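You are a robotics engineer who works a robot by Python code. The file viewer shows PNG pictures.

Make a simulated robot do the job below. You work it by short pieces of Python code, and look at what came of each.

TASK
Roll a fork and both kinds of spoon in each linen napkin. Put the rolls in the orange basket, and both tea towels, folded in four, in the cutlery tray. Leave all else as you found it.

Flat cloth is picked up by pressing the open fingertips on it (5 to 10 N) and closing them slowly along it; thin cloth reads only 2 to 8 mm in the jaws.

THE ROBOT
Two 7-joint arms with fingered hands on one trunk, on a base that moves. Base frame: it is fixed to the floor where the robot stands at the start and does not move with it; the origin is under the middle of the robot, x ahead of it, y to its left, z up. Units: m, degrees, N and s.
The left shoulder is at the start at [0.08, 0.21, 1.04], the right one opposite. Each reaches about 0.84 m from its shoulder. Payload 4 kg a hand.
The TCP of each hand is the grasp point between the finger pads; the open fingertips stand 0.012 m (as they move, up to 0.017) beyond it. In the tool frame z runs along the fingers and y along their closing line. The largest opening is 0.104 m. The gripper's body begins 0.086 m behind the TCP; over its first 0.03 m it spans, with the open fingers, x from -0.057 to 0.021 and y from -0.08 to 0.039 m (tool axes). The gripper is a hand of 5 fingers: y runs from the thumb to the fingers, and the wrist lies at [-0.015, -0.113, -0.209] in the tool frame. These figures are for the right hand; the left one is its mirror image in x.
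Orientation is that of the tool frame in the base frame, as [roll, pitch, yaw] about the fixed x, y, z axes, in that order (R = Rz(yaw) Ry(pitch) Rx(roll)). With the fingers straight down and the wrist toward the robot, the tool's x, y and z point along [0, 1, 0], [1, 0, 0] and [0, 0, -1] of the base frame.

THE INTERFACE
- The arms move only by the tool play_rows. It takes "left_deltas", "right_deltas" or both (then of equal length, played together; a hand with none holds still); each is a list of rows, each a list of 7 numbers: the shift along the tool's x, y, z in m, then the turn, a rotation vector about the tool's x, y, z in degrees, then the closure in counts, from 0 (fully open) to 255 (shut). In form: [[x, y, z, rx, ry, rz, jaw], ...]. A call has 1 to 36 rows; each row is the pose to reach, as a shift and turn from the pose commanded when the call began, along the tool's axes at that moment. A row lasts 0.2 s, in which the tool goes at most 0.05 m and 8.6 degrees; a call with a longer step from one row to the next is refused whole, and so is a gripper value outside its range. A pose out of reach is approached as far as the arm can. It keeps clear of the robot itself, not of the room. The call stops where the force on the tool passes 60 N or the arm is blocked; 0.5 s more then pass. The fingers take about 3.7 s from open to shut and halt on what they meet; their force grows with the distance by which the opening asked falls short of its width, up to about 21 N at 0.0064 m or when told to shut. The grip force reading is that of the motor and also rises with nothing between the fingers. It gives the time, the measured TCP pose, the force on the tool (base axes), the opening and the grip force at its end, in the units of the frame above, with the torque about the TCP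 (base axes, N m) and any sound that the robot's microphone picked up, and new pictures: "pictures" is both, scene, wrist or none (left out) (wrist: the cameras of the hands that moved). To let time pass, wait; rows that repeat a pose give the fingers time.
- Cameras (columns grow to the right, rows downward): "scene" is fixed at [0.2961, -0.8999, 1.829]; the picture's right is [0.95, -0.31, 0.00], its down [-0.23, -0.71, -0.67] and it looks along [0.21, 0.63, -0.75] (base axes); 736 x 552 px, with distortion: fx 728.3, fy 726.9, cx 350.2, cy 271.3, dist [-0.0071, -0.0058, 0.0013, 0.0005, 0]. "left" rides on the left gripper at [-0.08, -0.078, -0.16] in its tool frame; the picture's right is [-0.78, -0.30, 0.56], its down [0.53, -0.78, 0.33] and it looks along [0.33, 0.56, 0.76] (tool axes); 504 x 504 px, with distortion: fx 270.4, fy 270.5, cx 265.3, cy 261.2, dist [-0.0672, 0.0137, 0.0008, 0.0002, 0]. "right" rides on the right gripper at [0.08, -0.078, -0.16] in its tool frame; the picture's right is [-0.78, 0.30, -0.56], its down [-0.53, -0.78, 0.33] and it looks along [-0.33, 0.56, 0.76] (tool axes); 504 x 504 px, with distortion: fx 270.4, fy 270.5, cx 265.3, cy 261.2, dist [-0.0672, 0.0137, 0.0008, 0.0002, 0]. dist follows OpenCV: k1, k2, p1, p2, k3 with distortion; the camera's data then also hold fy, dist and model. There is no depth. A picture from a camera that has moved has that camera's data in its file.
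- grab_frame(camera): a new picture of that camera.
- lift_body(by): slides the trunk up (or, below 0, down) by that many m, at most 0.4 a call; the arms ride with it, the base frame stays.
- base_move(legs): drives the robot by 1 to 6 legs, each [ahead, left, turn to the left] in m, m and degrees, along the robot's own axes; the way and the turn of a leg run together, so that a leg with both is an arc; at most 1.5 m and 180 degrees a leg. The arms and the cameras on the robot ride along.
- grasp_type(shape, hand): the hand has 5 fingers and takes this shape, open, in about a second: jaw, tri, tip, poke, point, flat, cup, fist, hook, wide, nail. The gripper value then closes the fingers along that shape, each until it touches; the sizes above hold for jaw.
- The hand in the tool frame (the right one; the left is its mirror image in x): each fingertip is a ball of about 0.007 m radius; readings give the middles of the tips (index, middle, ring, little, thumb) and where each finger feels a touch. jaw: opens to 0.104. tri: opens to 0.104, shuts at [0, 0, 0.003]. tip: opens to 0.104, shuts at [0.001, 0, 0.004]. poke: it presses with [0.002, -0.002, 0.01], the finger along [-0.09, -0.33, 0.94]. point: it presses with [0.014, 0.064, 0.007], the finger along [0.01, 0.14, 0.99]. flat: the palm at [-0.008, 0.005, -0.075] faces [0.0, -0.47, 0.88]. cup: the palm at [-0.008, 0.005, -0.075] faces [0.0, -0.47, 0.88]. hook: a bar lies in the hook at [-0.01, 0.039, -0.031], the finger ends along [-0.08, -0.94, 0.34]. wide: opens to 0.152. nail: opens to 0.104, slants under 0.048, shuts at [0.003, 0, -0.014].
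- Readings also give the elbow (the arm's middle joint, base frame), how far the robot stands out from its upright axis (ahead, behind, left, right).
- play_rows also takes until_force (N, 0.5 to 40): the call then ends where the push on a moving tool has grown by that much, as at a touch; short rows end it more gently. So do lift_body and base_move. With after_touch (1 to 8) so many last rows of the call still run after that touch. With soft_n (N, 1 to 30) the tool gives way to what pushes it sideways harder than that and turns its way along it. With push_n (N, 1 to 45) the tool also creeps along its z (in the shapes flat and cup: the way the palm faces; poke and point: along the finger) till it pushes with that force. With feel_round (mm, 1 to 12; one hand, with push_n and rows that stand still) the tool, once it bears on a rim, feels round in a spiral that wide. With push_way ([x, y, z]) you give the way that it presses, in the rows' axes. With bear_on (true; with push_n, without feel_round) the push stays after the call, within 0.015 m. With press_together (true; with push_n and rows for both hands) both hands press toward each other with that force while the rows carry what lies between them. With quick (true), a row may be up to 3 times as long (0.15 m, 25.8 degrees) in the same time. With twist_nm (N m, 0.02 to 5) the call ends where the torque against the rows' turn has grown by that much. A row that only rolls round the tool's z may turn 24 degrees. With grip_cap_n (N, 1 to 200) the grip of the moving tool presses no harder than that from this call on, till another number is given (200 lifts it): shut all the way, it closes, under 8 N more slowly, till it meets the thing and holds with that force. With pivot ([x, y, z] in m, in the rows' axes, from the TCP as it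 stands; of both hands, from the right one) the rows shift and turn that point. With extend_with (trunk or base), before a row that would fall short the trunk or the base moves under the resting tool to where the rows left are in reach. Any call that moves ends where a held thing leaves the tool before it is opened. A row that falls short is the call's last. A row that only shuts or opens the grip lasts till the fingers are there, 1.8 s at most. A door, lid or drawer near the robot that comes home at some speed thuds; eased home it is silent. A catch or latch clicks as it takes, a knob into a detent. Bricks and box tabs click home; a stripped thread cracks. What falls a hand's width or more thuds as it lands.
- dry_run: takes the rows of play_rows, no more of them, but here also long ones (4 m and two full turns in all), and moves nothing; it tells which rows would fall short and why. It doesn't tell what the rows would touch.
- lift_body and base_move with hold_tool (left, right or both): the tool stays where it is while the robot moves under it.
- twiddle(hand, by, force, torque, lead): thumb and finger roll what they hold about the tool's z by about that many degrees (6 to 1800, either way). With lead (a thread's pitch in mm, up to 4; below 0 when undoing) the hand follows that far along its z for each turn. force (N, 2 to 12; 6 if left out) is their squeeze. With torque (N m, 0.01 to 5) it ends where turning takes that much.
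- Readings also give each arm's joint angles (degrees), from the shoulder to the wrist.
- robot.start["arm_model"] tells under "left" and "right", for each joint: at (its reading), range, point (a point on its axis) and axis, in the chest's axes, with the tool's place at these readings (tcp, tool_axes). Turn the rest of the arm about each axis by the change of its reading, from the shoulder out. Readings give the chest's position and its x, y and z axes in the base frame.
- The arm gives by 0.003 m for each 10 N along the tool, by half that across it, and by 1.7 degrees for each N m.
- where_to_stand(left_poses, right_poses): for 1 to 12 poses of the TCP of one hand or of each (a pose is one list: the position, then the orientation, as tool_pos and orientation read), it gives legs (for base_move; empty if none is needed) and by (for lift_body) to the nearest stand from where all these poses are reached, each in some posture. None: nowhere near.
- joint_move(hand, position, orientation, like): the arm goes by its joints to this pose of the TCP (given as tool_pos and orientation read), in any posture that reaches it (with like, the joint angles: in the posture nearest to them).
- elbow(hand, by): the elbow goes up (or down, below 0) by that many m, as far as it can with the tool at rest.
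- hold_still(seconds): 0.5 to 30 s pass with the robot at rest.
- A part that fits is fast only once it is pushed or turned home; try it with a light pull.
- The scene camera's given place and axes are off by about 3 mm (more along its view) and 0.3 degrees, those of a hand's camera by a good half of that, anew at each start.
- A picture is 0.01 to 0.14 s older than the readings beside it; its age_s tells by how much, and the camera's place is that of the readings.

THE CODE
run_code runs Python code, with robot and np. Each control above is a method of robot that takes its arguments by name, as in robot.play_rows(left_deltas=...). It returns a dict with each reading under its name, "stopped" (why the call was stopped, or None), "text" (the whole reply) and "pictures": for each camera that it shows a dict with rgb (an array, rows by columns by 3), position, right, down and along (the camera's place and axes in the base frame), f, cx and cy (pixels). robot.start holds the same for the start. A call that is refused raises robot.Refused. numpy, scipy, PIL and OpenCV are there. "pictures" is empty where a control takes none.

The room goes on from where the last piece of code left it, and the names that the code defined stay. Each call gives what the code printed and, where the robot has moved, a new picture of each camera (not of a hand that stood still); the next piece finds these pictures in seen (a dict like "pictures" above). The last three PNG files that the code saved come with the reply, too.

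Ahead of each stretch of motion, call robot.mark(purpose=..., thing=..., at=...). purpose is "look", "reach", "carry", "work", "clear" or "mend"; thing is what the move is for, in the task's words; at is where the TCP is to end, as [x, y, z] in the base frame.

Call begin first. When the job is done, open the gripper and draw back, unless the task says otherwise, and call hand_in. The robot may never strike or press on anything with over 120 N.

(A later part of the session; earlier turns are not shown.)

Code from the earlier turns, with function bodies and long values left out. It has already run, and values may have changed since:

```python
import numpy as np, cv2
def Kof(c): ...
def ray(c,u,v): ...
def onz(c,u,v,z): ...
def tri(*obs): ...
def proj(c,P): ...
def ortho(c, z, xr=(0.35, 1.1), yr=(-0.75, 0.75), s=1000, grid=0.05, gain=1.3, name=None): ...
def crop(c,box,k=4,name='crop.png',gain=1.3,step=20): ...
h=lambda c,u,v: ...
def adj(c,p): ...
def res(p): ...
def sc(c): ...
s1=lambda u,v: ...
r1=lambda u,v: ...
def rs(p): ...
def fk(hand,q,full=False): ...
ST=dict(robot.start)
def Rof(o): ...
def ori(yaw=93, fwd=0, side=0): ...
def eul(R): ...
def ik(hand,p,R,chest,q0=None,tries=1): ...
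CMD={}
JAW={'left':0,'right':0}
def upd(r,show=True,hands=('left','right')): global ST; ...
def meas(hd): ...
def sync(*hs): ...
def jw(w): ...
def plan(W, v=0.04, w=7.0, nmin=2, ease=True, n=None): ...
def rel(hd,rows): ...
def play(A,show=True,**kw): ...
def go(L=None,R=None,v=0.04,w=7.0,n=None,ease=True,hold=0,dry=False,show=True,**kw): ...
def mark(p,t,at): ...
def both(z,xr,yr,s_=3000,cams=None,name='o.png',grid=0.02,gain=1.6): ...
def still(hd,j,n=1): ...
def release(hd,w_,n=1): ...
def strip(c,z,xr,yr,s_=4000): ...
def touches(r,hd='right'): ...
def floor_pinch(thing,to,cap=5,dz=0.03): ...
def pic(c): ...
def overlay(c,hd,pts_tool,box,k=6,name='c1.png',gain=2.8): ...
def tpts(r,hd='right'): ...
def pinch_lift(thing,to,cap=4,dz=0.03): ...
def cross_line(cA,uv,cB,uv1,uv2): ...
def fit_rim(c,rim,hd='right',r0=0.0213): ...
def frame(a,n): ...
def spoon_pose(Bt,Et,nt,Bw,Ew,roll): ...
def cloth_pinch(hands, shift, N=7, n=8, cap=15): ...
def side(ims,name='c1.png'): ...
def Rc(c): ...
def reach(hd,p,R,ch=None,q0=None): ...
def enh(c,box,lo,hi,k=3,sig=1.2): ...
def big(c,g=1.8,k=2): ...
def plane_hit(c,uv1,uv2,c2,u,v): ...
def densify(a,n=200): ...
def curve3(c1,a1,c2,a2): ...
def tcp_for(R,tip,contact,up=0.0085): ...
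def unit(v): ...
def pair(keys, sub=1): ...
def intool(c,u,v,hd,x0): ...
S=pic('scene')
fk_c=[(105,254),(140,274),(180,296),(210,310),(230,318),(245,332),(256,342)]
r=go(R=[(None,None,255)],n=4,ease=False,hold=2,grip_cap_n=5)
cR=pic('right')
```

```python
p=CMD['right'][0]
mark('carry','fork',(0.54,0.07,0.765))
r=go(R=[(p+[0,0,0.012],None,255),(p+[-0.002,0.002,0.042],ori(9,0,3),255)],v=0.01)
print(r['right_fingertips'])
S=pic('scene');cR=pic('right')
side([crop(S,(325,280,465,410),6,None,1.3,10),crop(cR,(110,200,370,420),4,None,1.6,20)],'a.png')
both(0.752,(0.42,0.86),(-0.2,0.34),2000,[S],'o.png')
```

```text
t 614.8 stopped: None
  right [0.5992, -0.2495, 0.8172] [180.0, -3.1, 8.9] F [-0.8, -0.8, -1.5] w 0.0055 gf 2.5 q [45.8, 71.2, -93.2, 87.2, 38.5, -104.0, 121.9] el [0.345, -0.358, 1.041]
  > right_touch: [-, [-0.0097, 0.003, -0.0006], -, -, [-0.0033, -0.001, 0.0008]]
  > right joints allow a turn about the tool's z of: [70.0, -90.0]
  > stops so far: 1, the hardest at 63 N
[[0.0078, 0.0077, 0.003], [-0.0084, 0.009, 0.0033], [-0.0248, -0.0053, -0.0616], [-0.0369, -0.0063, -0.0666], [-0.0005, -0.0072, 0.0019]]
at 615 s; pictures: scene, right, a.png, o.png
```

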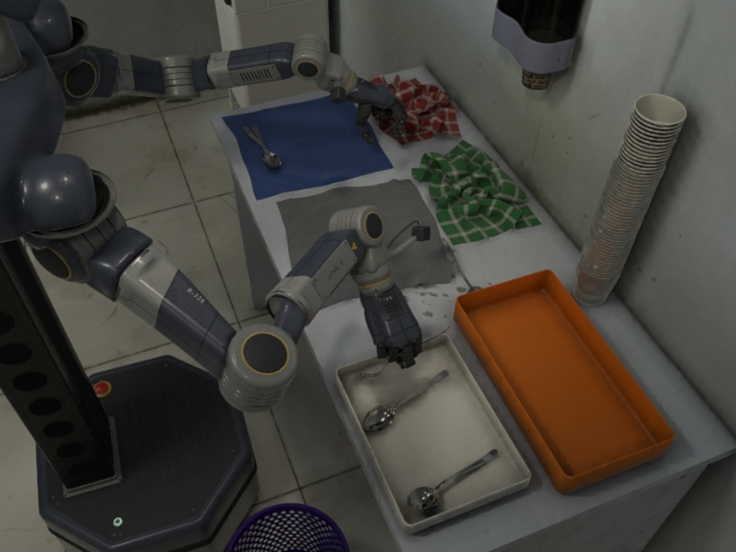

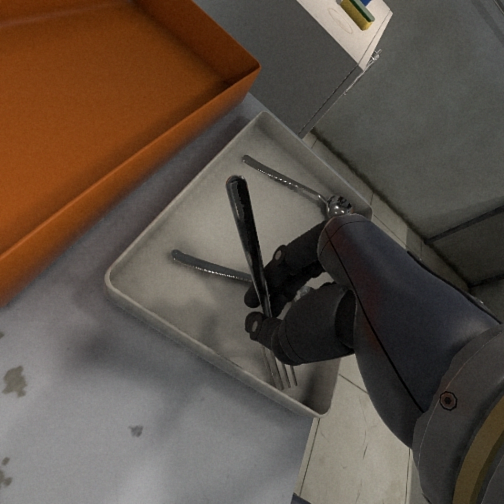

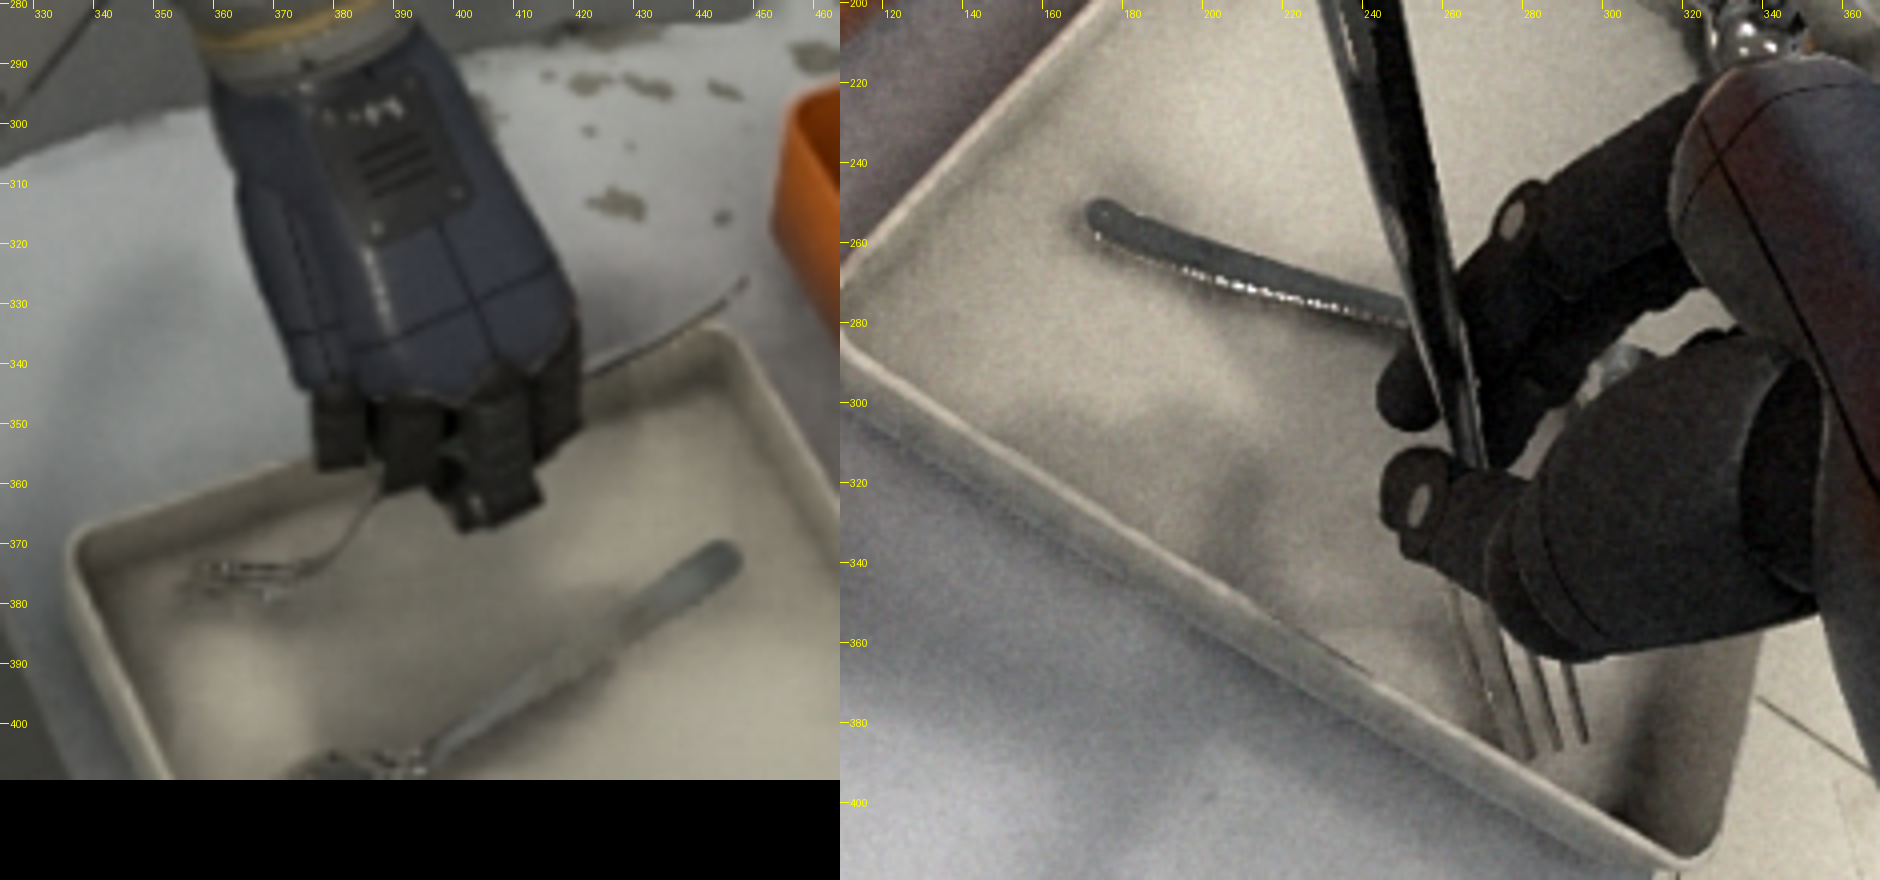

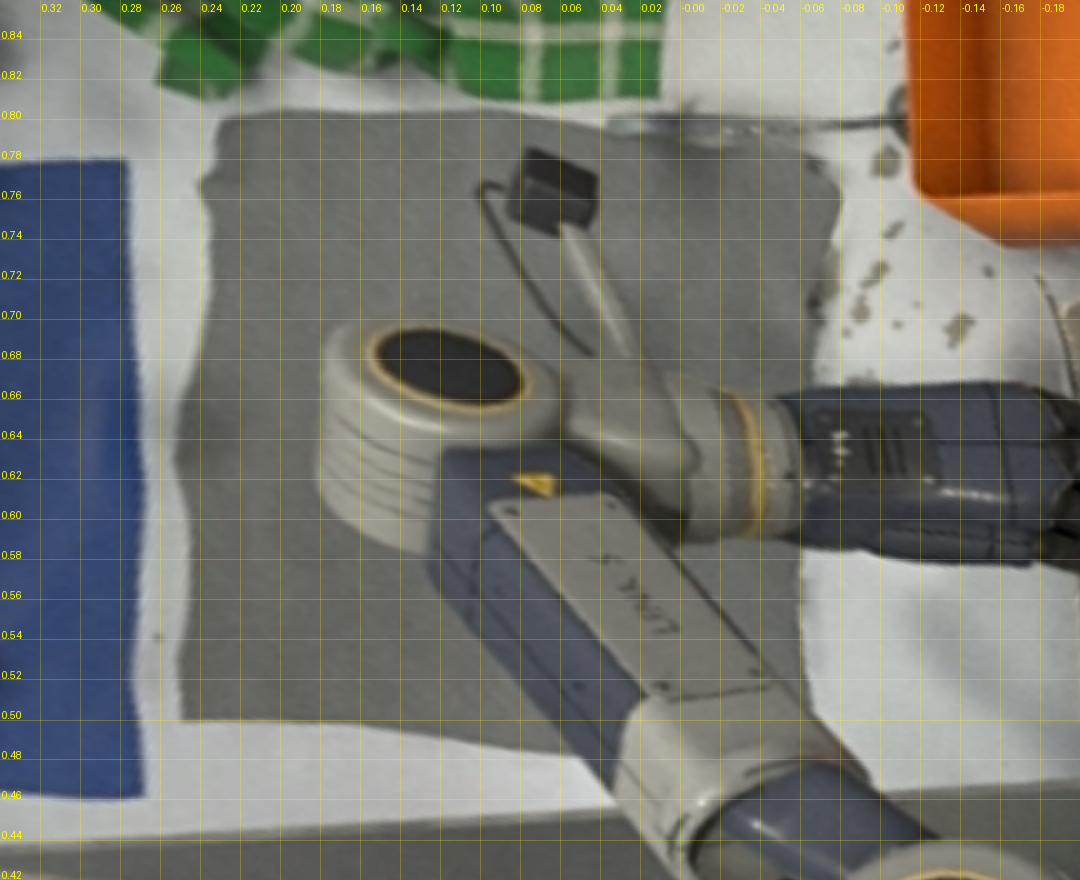

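```python
S=pic('scene');cR=pic('right')
print(tri((S,449,326),(cR,236,178)))
print(tri((S,356,375),(cR,288,386)))
side([crop(S,(340,310,465,400),7,None,1.5,10),crop(cR,(200,160,330,410),3,None,2.0,20)],'a.png')
print(ST['right_grip_width'],tpts(ST))
```

```text
(array([ 0.6682, -0.2667,  0.8834]), [0.0016, 0.0016])
(array([ 0.5216, -0.2356,  0.7654]), [0.0002, 0.0002])
0.0055 [None, [-0.0097, 0.003, -0.0006], None, None, [-0.0033, -0.001, 0.0008]]
at 615 s; pictures: a.png
```

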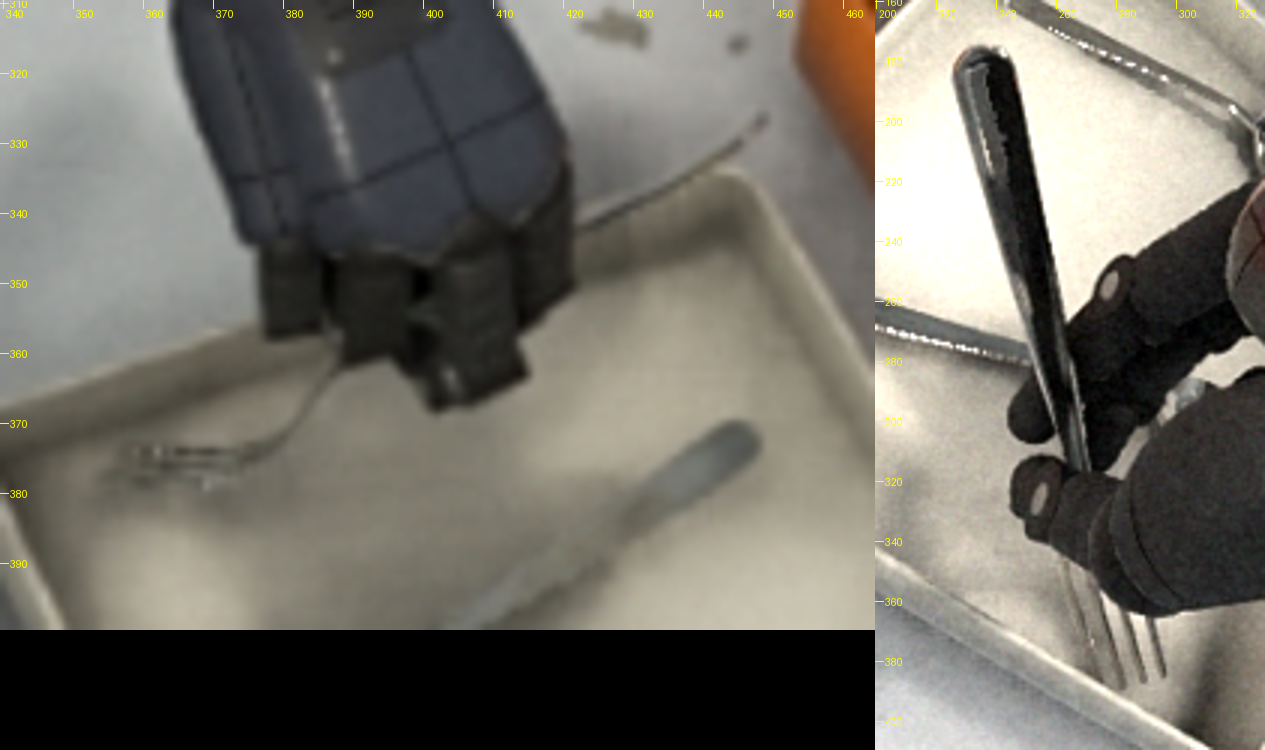

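```python
p,R_=meas('right')
Ht=R_.inv().apply(np.array([0.6682,-0.2667,0.8834])-p);Tt=R_.inv().apply(np.array([0.5216,-0.2356,0.7654])-p)
nt=R_.inv().apply([-0.21,0.85,0.48])
def aim(Ht,Tt,az,fwd,sd):
    R=ori(90,fwd,sd);d=R.apply(Ht-Tt);a=np.degrees(np.arctan2(d[1],d[0]));return ori(90+az-a,fwd,sd),90+az-a
for fw,sd in [(-15,-25),(-20,-30),(-25,-32)]:
    R1,yw=aim(Ht,Tt,85,fw,sd);print(fw,sd,round(yw),R1.apply(Ht).round(3),R1.apply(Tt).round(3),R1.apply(nt).round(2),reach('right',np.array([0.535,0.085,0.77]),R1))
```

```text
-15 -25 104 [0.011 0.095 0.019] [-0.005 -0.094 -0.004] [-0.74 -0.02  0.67] ([-2, 73, -101, 79, 46, -89, 63], np.float64(0.0), 26, [0.45, -0.15, 1.05])
-20 -30 103 [0.012 0.096 0.009] [-0.005 -0.094  0.006] [-0.7   0.05  0.72] ([-7, 75, -102, 72, 52, -91, 58], np.float64(0.0), 24, [0.45, -0.12, 1.06])
-25 -32 102 [0.013 0.096 0.003] [-0.004 -0.094  0.011] [-0.64  0.09  0.76] ([-10, 76, -102, 66, 57, -92, 53], np.float64(0.0), 23, [0.45, -0.11, 1.07])
at 615 s; pictures: none, as the robot has not moved
```

```python
R1,yw=aim(Ht,Tt,85,-20,-29)
mark('carry','fork',(0.533,0.087,0.768))
r=go(R=[((0.596,-0.243,0.828),ori(12,-5,-18),255),((0.57,-0.12,0.825),ori(52,-14,-26),255),((0.537,0.05,0.795),ori(yw-8,-19,-29),255),((0.533,0.087,0.776),R1,255)],v=0.025,w=6)
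S=pic('scene');cR=pic('right')
both(0.775,(0.42,0.70),(-0.12,0.30),2500,[S,cR],'o.png')
```

```text
t 618.0 stopped: stopped in row 14 (right hand): the held thing left the tool; the commanded pose is now the measured one
  right [0.5643, -0.0919, 0.8229] [-163.6, 25.9, 66.8] F [-0.7, -0.4, 1.3] w 0.0 gf 3.5 q [20.8, 79.3, -97.5, 81.7, 56.9, -104.1, 79.7] el [0.429, -0.264, 1.083]
  > right joints allow a turn about the tool's z of: [70.0, -150.0]
  > stops so far: 1, the hardest at 63 N
  > stopped in row 14 (right hand): the held thing left the tool; the commanded pose is now the measured one
at 618 s; pictures: scene, right, o.png
```

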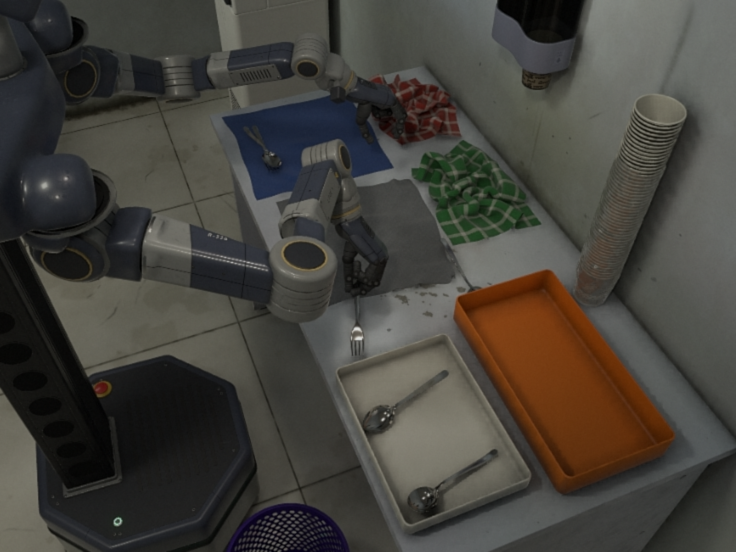

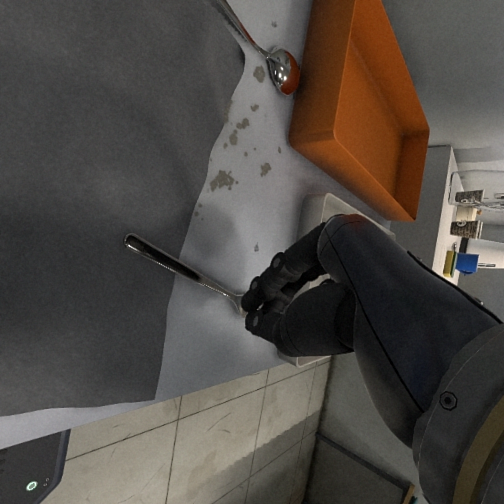

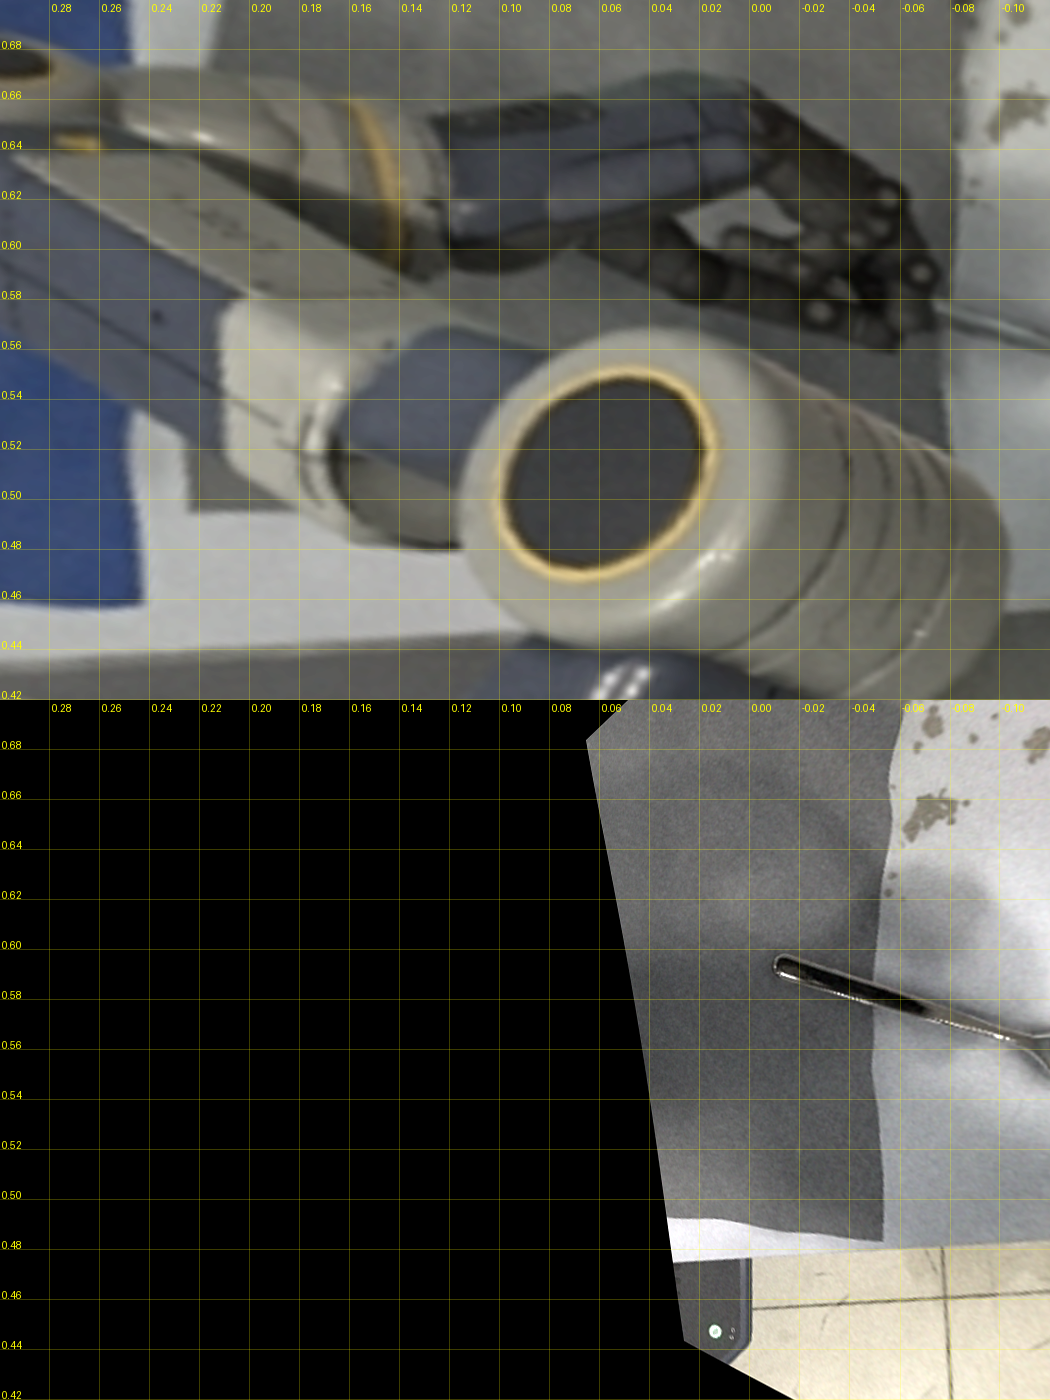

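```python
import linecache,re
ks=sorted([k for k in linecache.cache if re.fullmatch(r'code\d+',str(k))],key=lambda s:int(s[4:]))
print(len(ks))
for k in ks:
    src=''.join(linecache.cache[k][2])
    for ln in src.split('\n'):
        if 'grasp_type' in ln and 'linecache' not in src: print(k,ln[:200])
S=pic('scene');cR=pic('right')
side([crop(S,(320,270,400,370),8,None,1.4,10),crop(cR,(110,210,290,340),5,None,1.6,10)],'a.png')
```

```text
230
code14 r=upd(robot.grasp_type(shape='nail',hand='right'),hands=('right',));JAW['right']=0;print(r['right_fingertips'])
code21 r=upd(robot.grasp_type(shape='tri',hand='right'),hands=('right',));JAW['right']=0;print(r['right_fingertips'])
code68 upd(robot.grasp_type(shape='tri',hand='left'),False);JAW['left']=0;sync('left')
at 618 s; pictures: a.png
```

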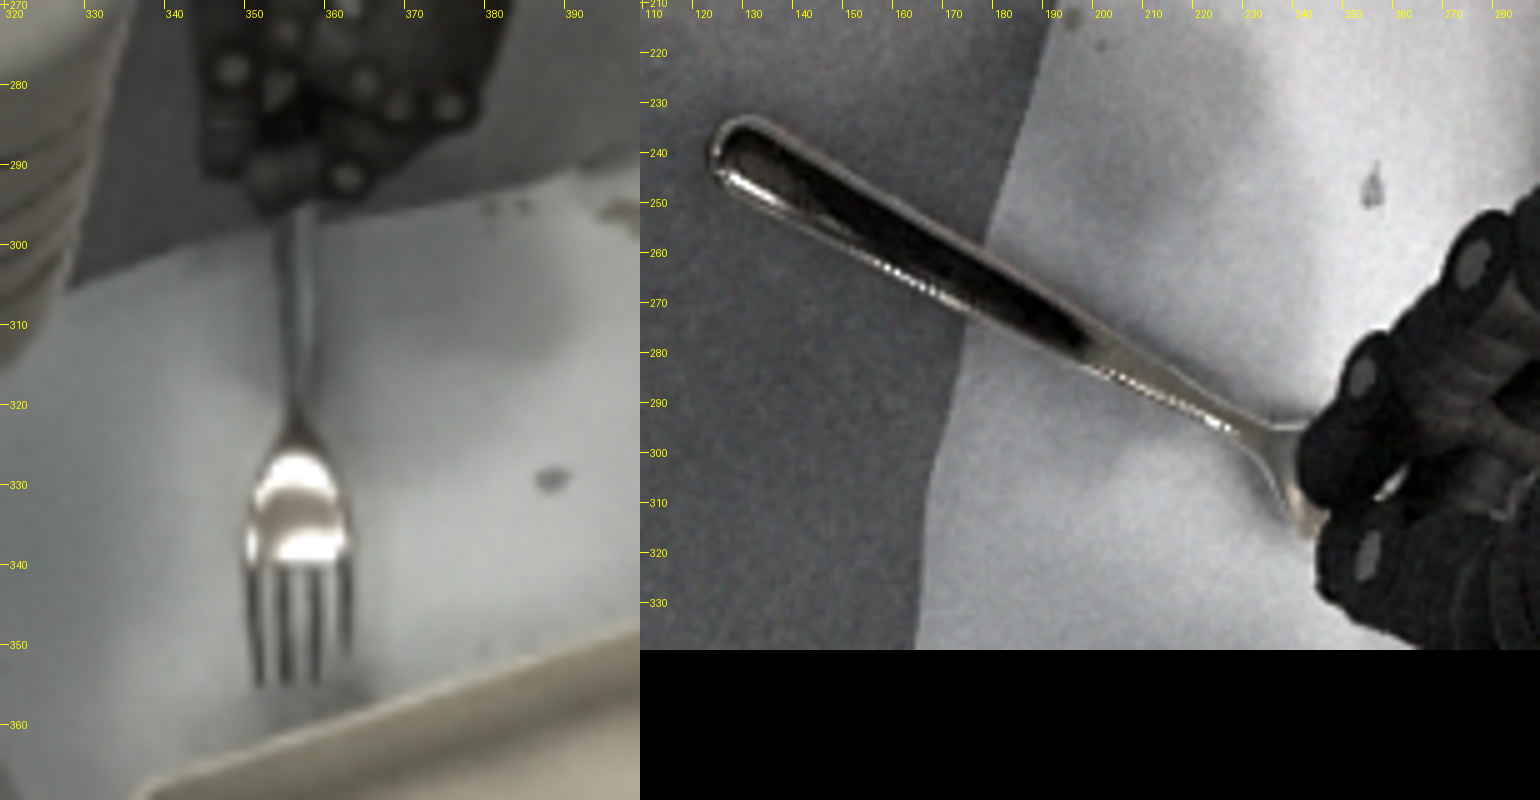

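```python
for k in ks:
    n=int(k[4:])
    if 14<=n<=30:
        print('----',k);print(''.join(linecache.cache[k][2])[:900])
curve3(S,[(356.5,297),(356.7,305),(356.7,313),(356.7,321)],cR,np.array([(124,238),(175,266),(200,280),(230,295),(245,305)],float))
print(onz(cR,124,238,0.756),onz(S,357,355,0.762))
```

```text
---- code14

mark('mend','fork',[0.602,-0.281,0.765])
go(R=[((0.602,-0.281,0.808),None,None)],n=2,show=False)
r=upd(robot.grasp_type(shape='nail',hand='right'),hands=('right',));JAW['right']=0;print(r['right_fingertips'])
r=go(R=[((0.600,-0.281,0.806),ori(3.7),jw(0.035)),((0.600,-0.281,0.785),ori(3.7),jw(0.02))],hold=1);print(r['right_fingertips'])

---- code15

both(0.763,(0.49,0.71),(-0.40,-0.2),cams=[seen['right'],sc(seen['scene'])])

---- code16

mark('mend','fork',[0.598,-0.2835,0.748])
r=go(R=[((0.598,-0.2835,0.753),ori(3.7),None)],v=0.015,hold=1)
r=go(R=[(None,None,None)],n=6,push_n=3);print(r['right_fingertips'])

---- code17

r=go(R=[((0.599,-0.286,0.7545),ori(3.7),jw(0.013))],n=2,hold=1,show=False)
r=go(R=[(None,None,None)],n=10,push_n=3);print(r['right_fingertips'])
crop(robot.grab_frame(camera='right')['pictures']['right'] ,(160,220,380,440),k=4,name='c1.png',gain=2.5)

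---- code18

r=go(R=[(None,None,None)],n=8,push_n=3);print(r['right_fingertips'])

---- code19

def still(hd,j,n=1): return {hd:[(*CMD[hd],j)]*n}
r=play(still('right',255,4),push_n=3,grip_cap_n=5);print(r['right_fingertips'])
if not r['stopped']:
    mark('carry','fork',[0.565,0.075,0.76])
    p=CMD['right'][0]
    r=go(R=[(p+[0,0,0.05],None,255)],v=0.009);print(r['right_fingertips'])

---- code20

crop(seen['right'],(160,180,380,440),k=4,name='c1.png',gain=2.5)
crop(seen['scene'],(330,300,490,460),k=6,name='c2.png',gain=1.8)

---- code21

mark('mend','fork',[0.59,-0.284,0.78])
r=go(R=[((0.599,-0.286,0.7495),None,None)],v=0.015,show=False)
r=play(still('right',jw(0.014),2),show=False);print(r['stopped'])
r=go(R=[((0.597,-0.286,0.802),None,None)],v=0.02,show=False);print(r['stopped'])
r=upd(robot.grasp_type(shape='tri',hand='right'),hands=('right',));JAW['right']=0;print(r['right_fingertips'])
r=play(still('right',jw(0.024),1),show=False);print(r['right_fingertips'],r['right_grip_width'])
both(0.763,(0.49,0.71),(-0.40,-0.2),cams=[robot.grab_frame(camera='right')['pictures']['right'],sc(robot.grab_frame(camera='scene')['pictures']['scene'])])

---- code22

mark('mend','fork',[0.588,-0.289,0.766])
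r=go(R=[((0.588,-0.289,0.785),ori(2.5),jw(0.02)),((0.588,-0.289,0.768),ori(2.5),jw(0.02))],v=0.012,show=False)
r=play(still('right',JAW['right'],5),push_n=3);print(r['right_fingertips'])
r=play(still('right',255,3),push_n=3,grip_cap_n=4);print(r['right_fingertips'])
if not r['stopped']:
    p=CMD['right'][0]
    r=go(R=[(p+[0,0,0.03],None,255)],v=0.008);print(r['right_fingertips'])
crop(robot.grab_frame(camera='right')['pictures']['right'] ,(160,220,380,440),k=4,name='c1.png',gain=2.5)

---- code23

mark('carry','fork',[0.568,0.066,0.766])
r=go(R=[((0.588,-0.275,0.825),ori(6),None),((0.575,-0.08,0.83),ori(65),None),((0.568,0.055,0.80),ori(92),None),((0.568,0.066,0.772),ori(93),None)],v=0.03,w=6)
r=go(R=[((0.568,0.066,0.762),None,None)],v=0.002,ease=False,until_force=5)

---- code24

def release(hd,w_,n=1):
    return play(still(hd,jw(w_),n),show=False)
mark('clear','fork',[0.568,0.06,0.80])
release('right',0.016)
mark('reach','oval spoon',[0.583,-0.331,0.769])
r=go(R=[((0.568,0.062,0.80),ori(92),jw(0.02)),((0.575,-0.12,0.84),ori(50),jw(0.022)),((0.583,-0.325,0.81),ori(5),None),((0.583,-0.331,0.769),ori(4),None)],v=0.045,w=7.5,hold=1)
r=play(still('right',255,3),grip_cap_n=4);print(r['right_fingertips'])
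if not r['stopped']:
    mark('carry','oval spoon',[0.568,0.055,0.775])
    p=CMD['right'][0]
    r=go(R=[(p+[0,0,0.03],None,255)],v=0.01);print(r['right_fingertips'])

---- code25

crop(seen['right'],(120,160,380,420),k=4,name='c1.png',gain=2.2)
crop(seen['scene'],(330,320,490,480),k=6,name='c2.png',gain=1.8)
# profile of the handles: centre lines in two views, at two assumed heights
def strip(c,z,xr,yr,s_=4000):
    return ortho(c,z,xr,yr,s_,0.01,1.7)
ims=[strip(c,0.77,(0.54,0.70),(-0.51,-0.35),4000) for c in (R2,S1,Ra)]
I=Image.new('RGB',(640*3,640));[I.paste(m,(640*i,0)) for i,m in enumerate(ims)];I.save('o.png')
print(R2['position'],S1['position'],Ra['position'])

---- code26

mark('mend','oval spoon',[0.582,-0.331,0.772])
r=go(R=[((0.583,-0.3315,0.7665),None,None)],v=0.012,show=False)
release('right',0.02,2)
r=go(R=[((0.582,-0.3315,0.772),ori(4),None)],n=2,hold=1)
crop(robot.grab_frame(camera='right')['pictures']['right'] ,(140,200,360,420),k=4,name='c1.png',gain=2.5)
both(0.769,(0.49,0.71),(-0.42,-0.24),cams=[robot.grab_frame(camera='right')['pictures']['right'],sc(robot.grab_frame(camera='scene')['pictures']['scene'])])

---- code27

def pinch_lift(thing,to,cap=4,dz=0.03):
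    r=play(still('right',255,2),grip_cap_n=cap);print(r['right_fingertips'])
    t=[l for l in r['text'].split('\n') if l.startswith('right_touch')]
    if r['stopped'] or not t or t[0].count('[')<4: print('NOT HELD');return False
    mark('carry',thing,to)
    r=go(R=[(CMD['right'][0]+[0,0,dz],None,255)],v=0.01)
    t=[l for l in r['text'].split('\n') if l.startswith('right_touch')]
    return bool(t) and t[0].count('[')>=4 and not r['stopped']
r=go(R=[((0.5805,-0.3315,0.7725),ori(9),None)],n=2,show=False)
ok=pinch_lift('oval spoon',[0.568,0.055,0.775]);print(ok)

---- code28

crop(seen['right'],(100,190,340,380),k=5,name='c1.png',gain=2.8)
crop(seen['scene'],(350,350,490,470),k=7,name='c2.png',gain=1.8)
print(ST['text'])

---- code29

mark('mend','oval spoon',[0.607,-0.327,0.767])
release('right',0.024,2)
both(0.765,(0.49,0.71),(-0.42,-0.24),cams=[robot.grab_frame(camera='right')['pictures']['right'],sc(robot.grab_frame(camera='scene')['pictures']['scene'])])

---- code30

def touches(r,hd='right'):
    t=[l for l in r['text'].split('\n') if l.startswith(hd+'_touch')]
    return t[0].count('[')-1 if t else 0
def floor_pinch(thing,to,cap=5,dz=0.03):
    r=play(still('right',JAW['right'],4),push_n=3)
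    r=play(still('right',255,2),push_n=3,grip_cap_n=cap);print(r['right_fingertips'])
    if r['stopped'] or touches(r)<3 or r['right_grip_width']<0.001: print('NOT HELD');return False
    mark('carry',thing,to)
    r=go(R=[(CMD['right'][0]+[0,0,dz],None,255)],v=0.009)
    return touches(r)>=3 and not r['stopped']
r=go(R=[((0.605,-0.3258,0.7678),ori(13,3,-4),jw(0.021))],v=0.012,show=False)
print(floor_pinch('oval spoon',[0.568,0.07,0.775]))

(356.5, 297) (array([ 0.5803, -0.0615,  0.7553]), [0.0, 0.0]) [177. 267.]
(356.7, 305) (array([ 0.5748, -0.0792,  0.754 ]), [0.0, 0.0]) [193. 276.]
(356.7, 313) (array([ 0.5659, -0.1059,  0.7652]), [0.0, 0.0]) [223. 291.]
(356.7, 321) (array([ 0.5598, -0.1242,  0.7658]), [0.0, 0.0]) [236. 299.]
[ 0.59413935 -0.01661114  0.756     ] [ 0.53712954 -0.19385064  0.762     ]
at 618 s; pictures: none, as the robot has not moved
```

```python
mark('mend','fork',(0.563,-0.113,0.763))
r=go(R=[((0.5635,-0.110,0.795),ori(71,-3,-6),jw(0.02)),((0.5632,-0.1125,0.7648),ori(72,0,0),jw(0.02))],v=0.014,w=7,show=False)
cR=pic('right')
both(0.763,(0.50,0.63),(-0.21,0.0),4000,[cR],'o.png')
r=play(still('right',JAW['right'],4),push_n=3);print(r['right_fingertips'])
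```

```text
t 621.1 stopped: None
  right [0.5632, -0.1121, 0.7618] [179.8, -0.2, 72.1] F [-0.9, -1.1, 3.1] w 0.0207 gf 0.1 q [48.1, 69.1, -111.8, 104.8, 24.9, -73.8, 92.6] el [0.336, -0.364, 1.036]
  > left_mean force: [-0.48, -1.33, 0.84]
  > right_mean force: [-0.53, -0.93, 0.66]
  > right_touch: [-, -, -, -, [0.0029, -0.0195, 0.0122]]
  > right joints allow a turn about the tool's z of: [110.0, -60.0]
  > stops so far: 1, the hardest at 63 N
[[0.0095, 0.0171, 0.004], [-0.0096, 0.0167, 0.0036], [-0.025, -0.0066, -0.0543], [-0.0358, -0.0081, -0.0624], [-0.0002, -0.0172, 0.0033]]
at 621 s; pictures: scene, right, o.png
```

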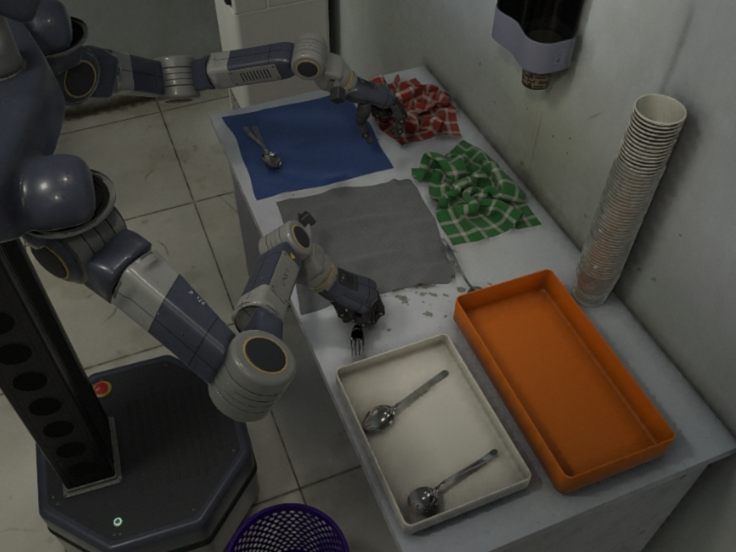

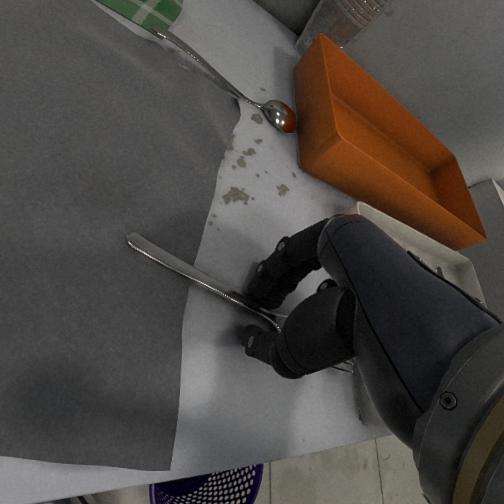

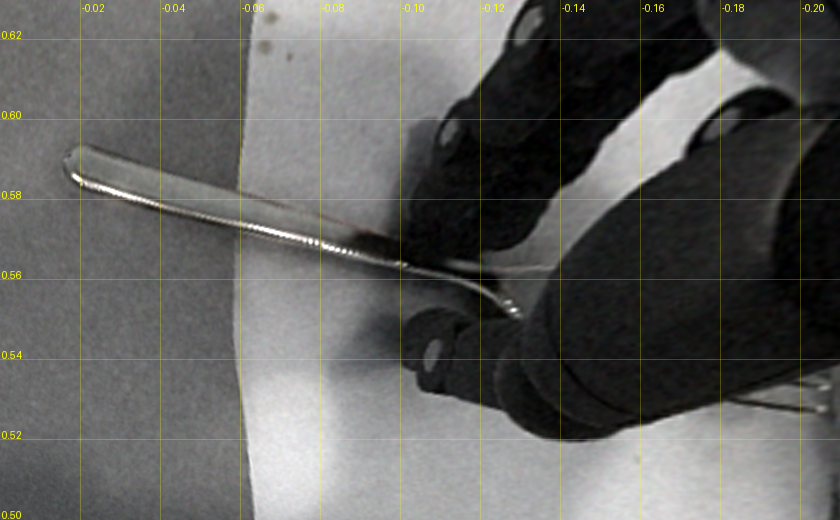

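```python
r=play(still('right',255,3),push_n=3,grip_cap_n=4);print(r['right_fingertips'])
mark('carry','fork',(0.533,0.087,0.765))
if not r['stopped']:
    p=CMD['right'][0]
    r=go(R=[(p+[0,0.003,0.02],None,255)],v=0.008);print(r['right_fingertips']);sync('right')
    if touches(r)>=3 and not r['stopped']:
        r=go(R=[((0.548,-0.01,0.786),ori(79),255),((0.534,0.082,0.778),ori(85),255),((0.533,0.086,0.767),ori(85),255)],v=0.025);print(r['right_fingertips'])
S=pic('scene');cR=pic('right')
both(0.763,(0.44,0.66),(-0.14,0.28),3000,[cR,S],'o.png')
```

```text
t 623.0 stopped: None
  right [0.5631, -0.112, 0.7623] [179.9, -0.2, 72.1] F [-1.6, -0.6, 3.0] w 0.0015 gf 3.9 q [48.2, 69.2, -111.7, 104.8, 25.0, -73.8, 92.5] el [0.336, -0.364, 1.036]
  > left_mean force: [-0.49, -1.36, 0.84]
  > right_mean force: [-1.27, -0.3, 2.13]
  > right_touch: [[0.0084, 0.0019, 0.0038], [-0.0094, 0.0009, 0.0017], -, -, [0.0007, -0.0104, 0.0074]]
  > right joints allow a turn about the tool's z of: [110.0, -60.0]
  > stops so far: 1, the hardest at 63 N
[[0.0077, 0.0077, 0.0039], [-0.0094, 0.006, 0.0044], [-0.0252, -0.0068, -0.0608], [-0.0362, -0.008, -0.0673], [0.0, -0.0103, 0.0028]]
t 624.4 stopped: None
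  right [0.563, -0.1097, 0.781] [179.8, -0.1, 72.2] F [-0.1, -0.7, -1.9] w 0.0013 gf 3.9 q [48.0, 70.6, -109.1, 106.9, 27.2, -76.3, 91.4] el [0.338, -0.365, 1.043]
  > right_touch: [[0.0087, 0.0017, 0.0033], [-0.0088, 0.0009, 0.0022], -, -, [0.0002, -0.0048, 0.0028]]
  > right joints allow a turn about the tool's z of: [100.0, -50.0]
  > stops so far: 1, the hardest at 63 N
[[0.0078, 0.0074, 0.0038], [-0.0094, 0.006, 0.0044], [-0.0252, -0.0064, -0.0619], [-0.0359, -0.0068, -0.0679], [0.0, -0.0103, 0.0028]]
t 626.9 stopped: None
  right [0.534, 0.087, 0.7669] [-179.7, 0.0, 84.9] F [0.2, 0.7, -0.7] w 0.0 gf 4.1 q [12.2, 64.8, -101.8, 95.0, 26.6, -84.9, 97.2] el [0.423, -0.217, 1.013]
  > right_touch: [[0.0084, 0.0021, 0.0042], [-0.0095, 0.0014, 0.0022], -, -, [-0.001, -0.0062, 0.0029]]
  > right joints allow a turn about the tool's z of: [100.0, -70.0]
  > stops so far: 1, the hardest at 63 N
[[0.0078, 0.0074, 0.0038], [-0.0094, 0.006, 0.0044], [-0.0252, -0.0064, -0.0619], [-0.0359, -0.0068, -0.0679], [-0.0012, -0.0115, 0.0044]]
at 627 s; pictures: scene, right, o.png
```

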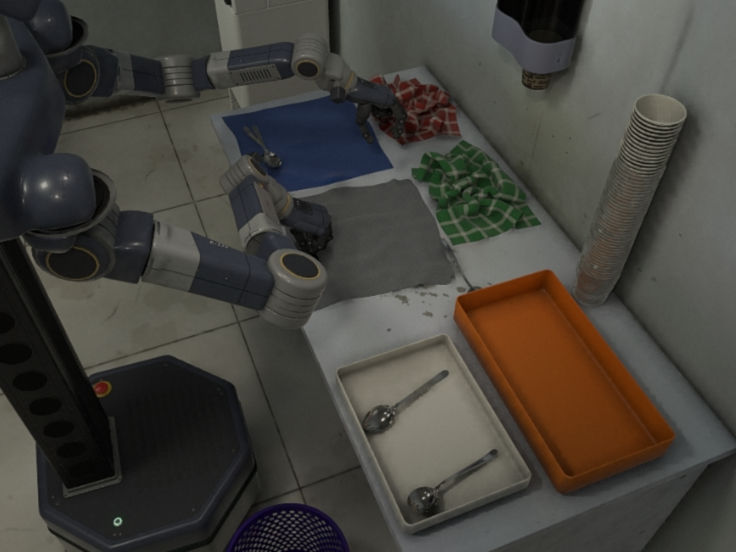

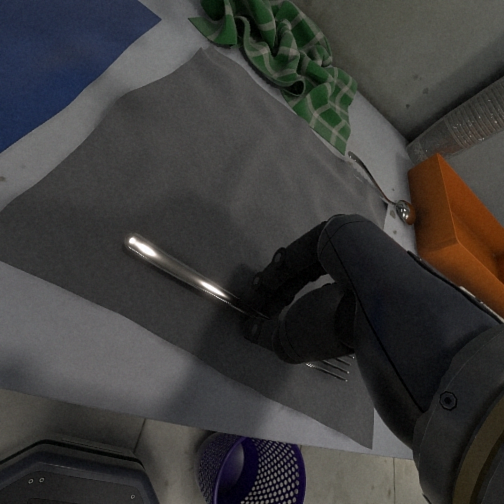

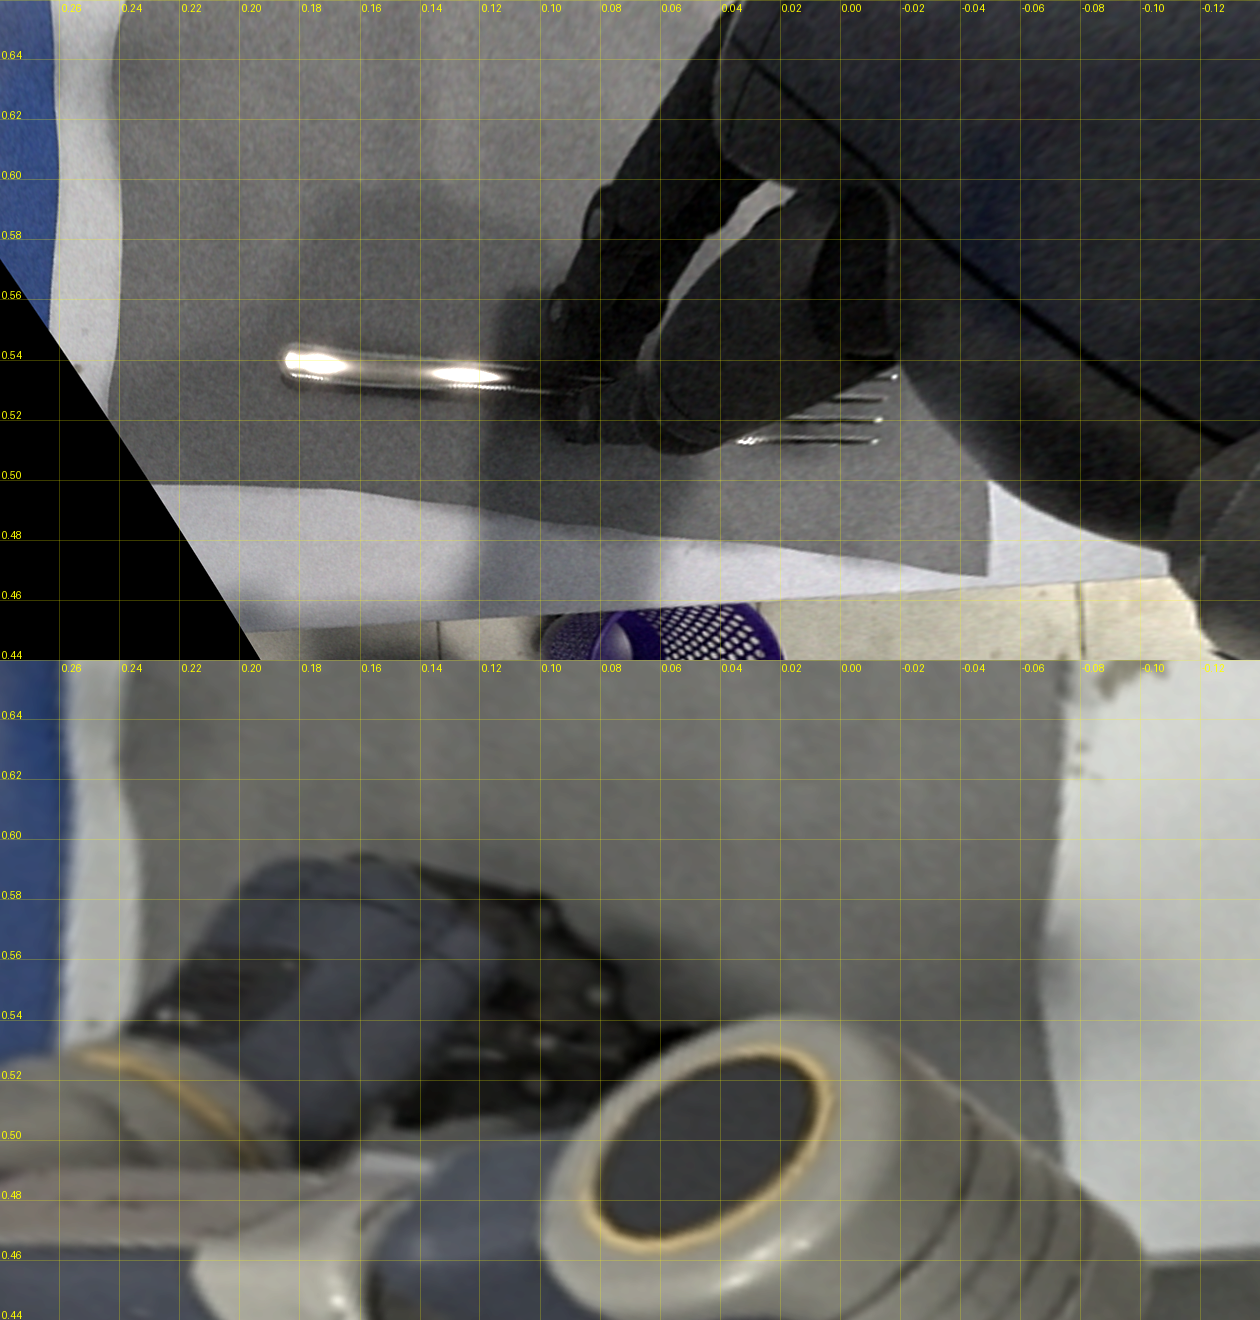

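```python
r=go(R=[((0.536,0.092,0.7642),None,255)],n=2,show=False)
mark('clear','fork',(0.536,0.09,0.80))
release('right',0.016)
mark('reach','oval spoon',(0.572,-0.308,0.773))
r=go(R=[((0.536,0.088,0.80),ori(84),jw(0.02)),((0.555,-0.12,0.835),ori(50),jw(0.022)),((0.572,-0.305,0.815),ori(20),jw(0.022))],v=0.04,w=7.5)
S=pic('scene');cR=pic('right')
both(0.768,(0.49,0.71),(-0.40,-0.22),4000,[cR,S],'o.png')
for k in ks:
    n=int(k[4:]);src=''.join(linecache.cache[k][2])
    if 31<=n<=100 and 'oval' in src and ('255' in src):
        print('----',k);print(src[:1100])
```

```text
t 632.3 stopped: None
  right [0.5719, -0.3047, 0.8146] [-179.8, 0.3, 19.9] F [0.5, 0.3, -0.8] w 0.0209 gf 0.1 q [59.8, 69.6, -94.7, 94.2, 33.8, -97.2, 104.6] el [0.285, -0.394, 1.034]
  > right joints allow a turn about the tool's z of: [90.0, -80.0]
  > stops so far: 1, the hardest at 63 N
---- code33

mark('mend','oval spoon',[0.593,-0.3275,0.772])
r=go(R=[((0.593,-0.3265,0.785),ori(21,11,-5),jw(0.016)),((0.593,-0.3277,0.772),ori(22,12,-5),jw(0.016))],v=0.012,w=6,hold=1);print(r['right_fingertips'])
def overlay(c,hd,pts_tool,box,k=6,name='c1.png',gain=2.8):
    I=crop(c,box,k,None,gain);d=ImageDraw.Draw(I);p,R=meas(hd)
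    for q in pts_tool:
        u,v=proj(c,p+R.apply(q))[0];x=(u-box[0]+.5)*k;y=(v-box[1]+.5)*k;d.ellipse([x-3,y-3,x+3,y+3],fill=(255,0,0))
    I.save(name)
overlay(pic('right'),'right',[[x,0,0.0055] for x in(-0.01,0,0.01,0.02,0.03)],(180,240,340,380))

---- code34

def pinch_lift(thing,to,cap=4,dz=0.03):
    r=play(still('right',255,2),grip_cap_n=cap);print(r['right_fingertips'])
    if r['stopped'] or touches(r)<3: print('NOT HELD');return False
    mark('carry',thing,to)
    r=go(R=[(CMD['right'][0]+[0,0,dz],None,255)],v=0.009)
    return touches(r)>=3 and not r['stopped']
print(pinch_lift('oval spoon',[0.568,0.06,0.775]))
at 632 s; pictures: scene, right, o.png
```

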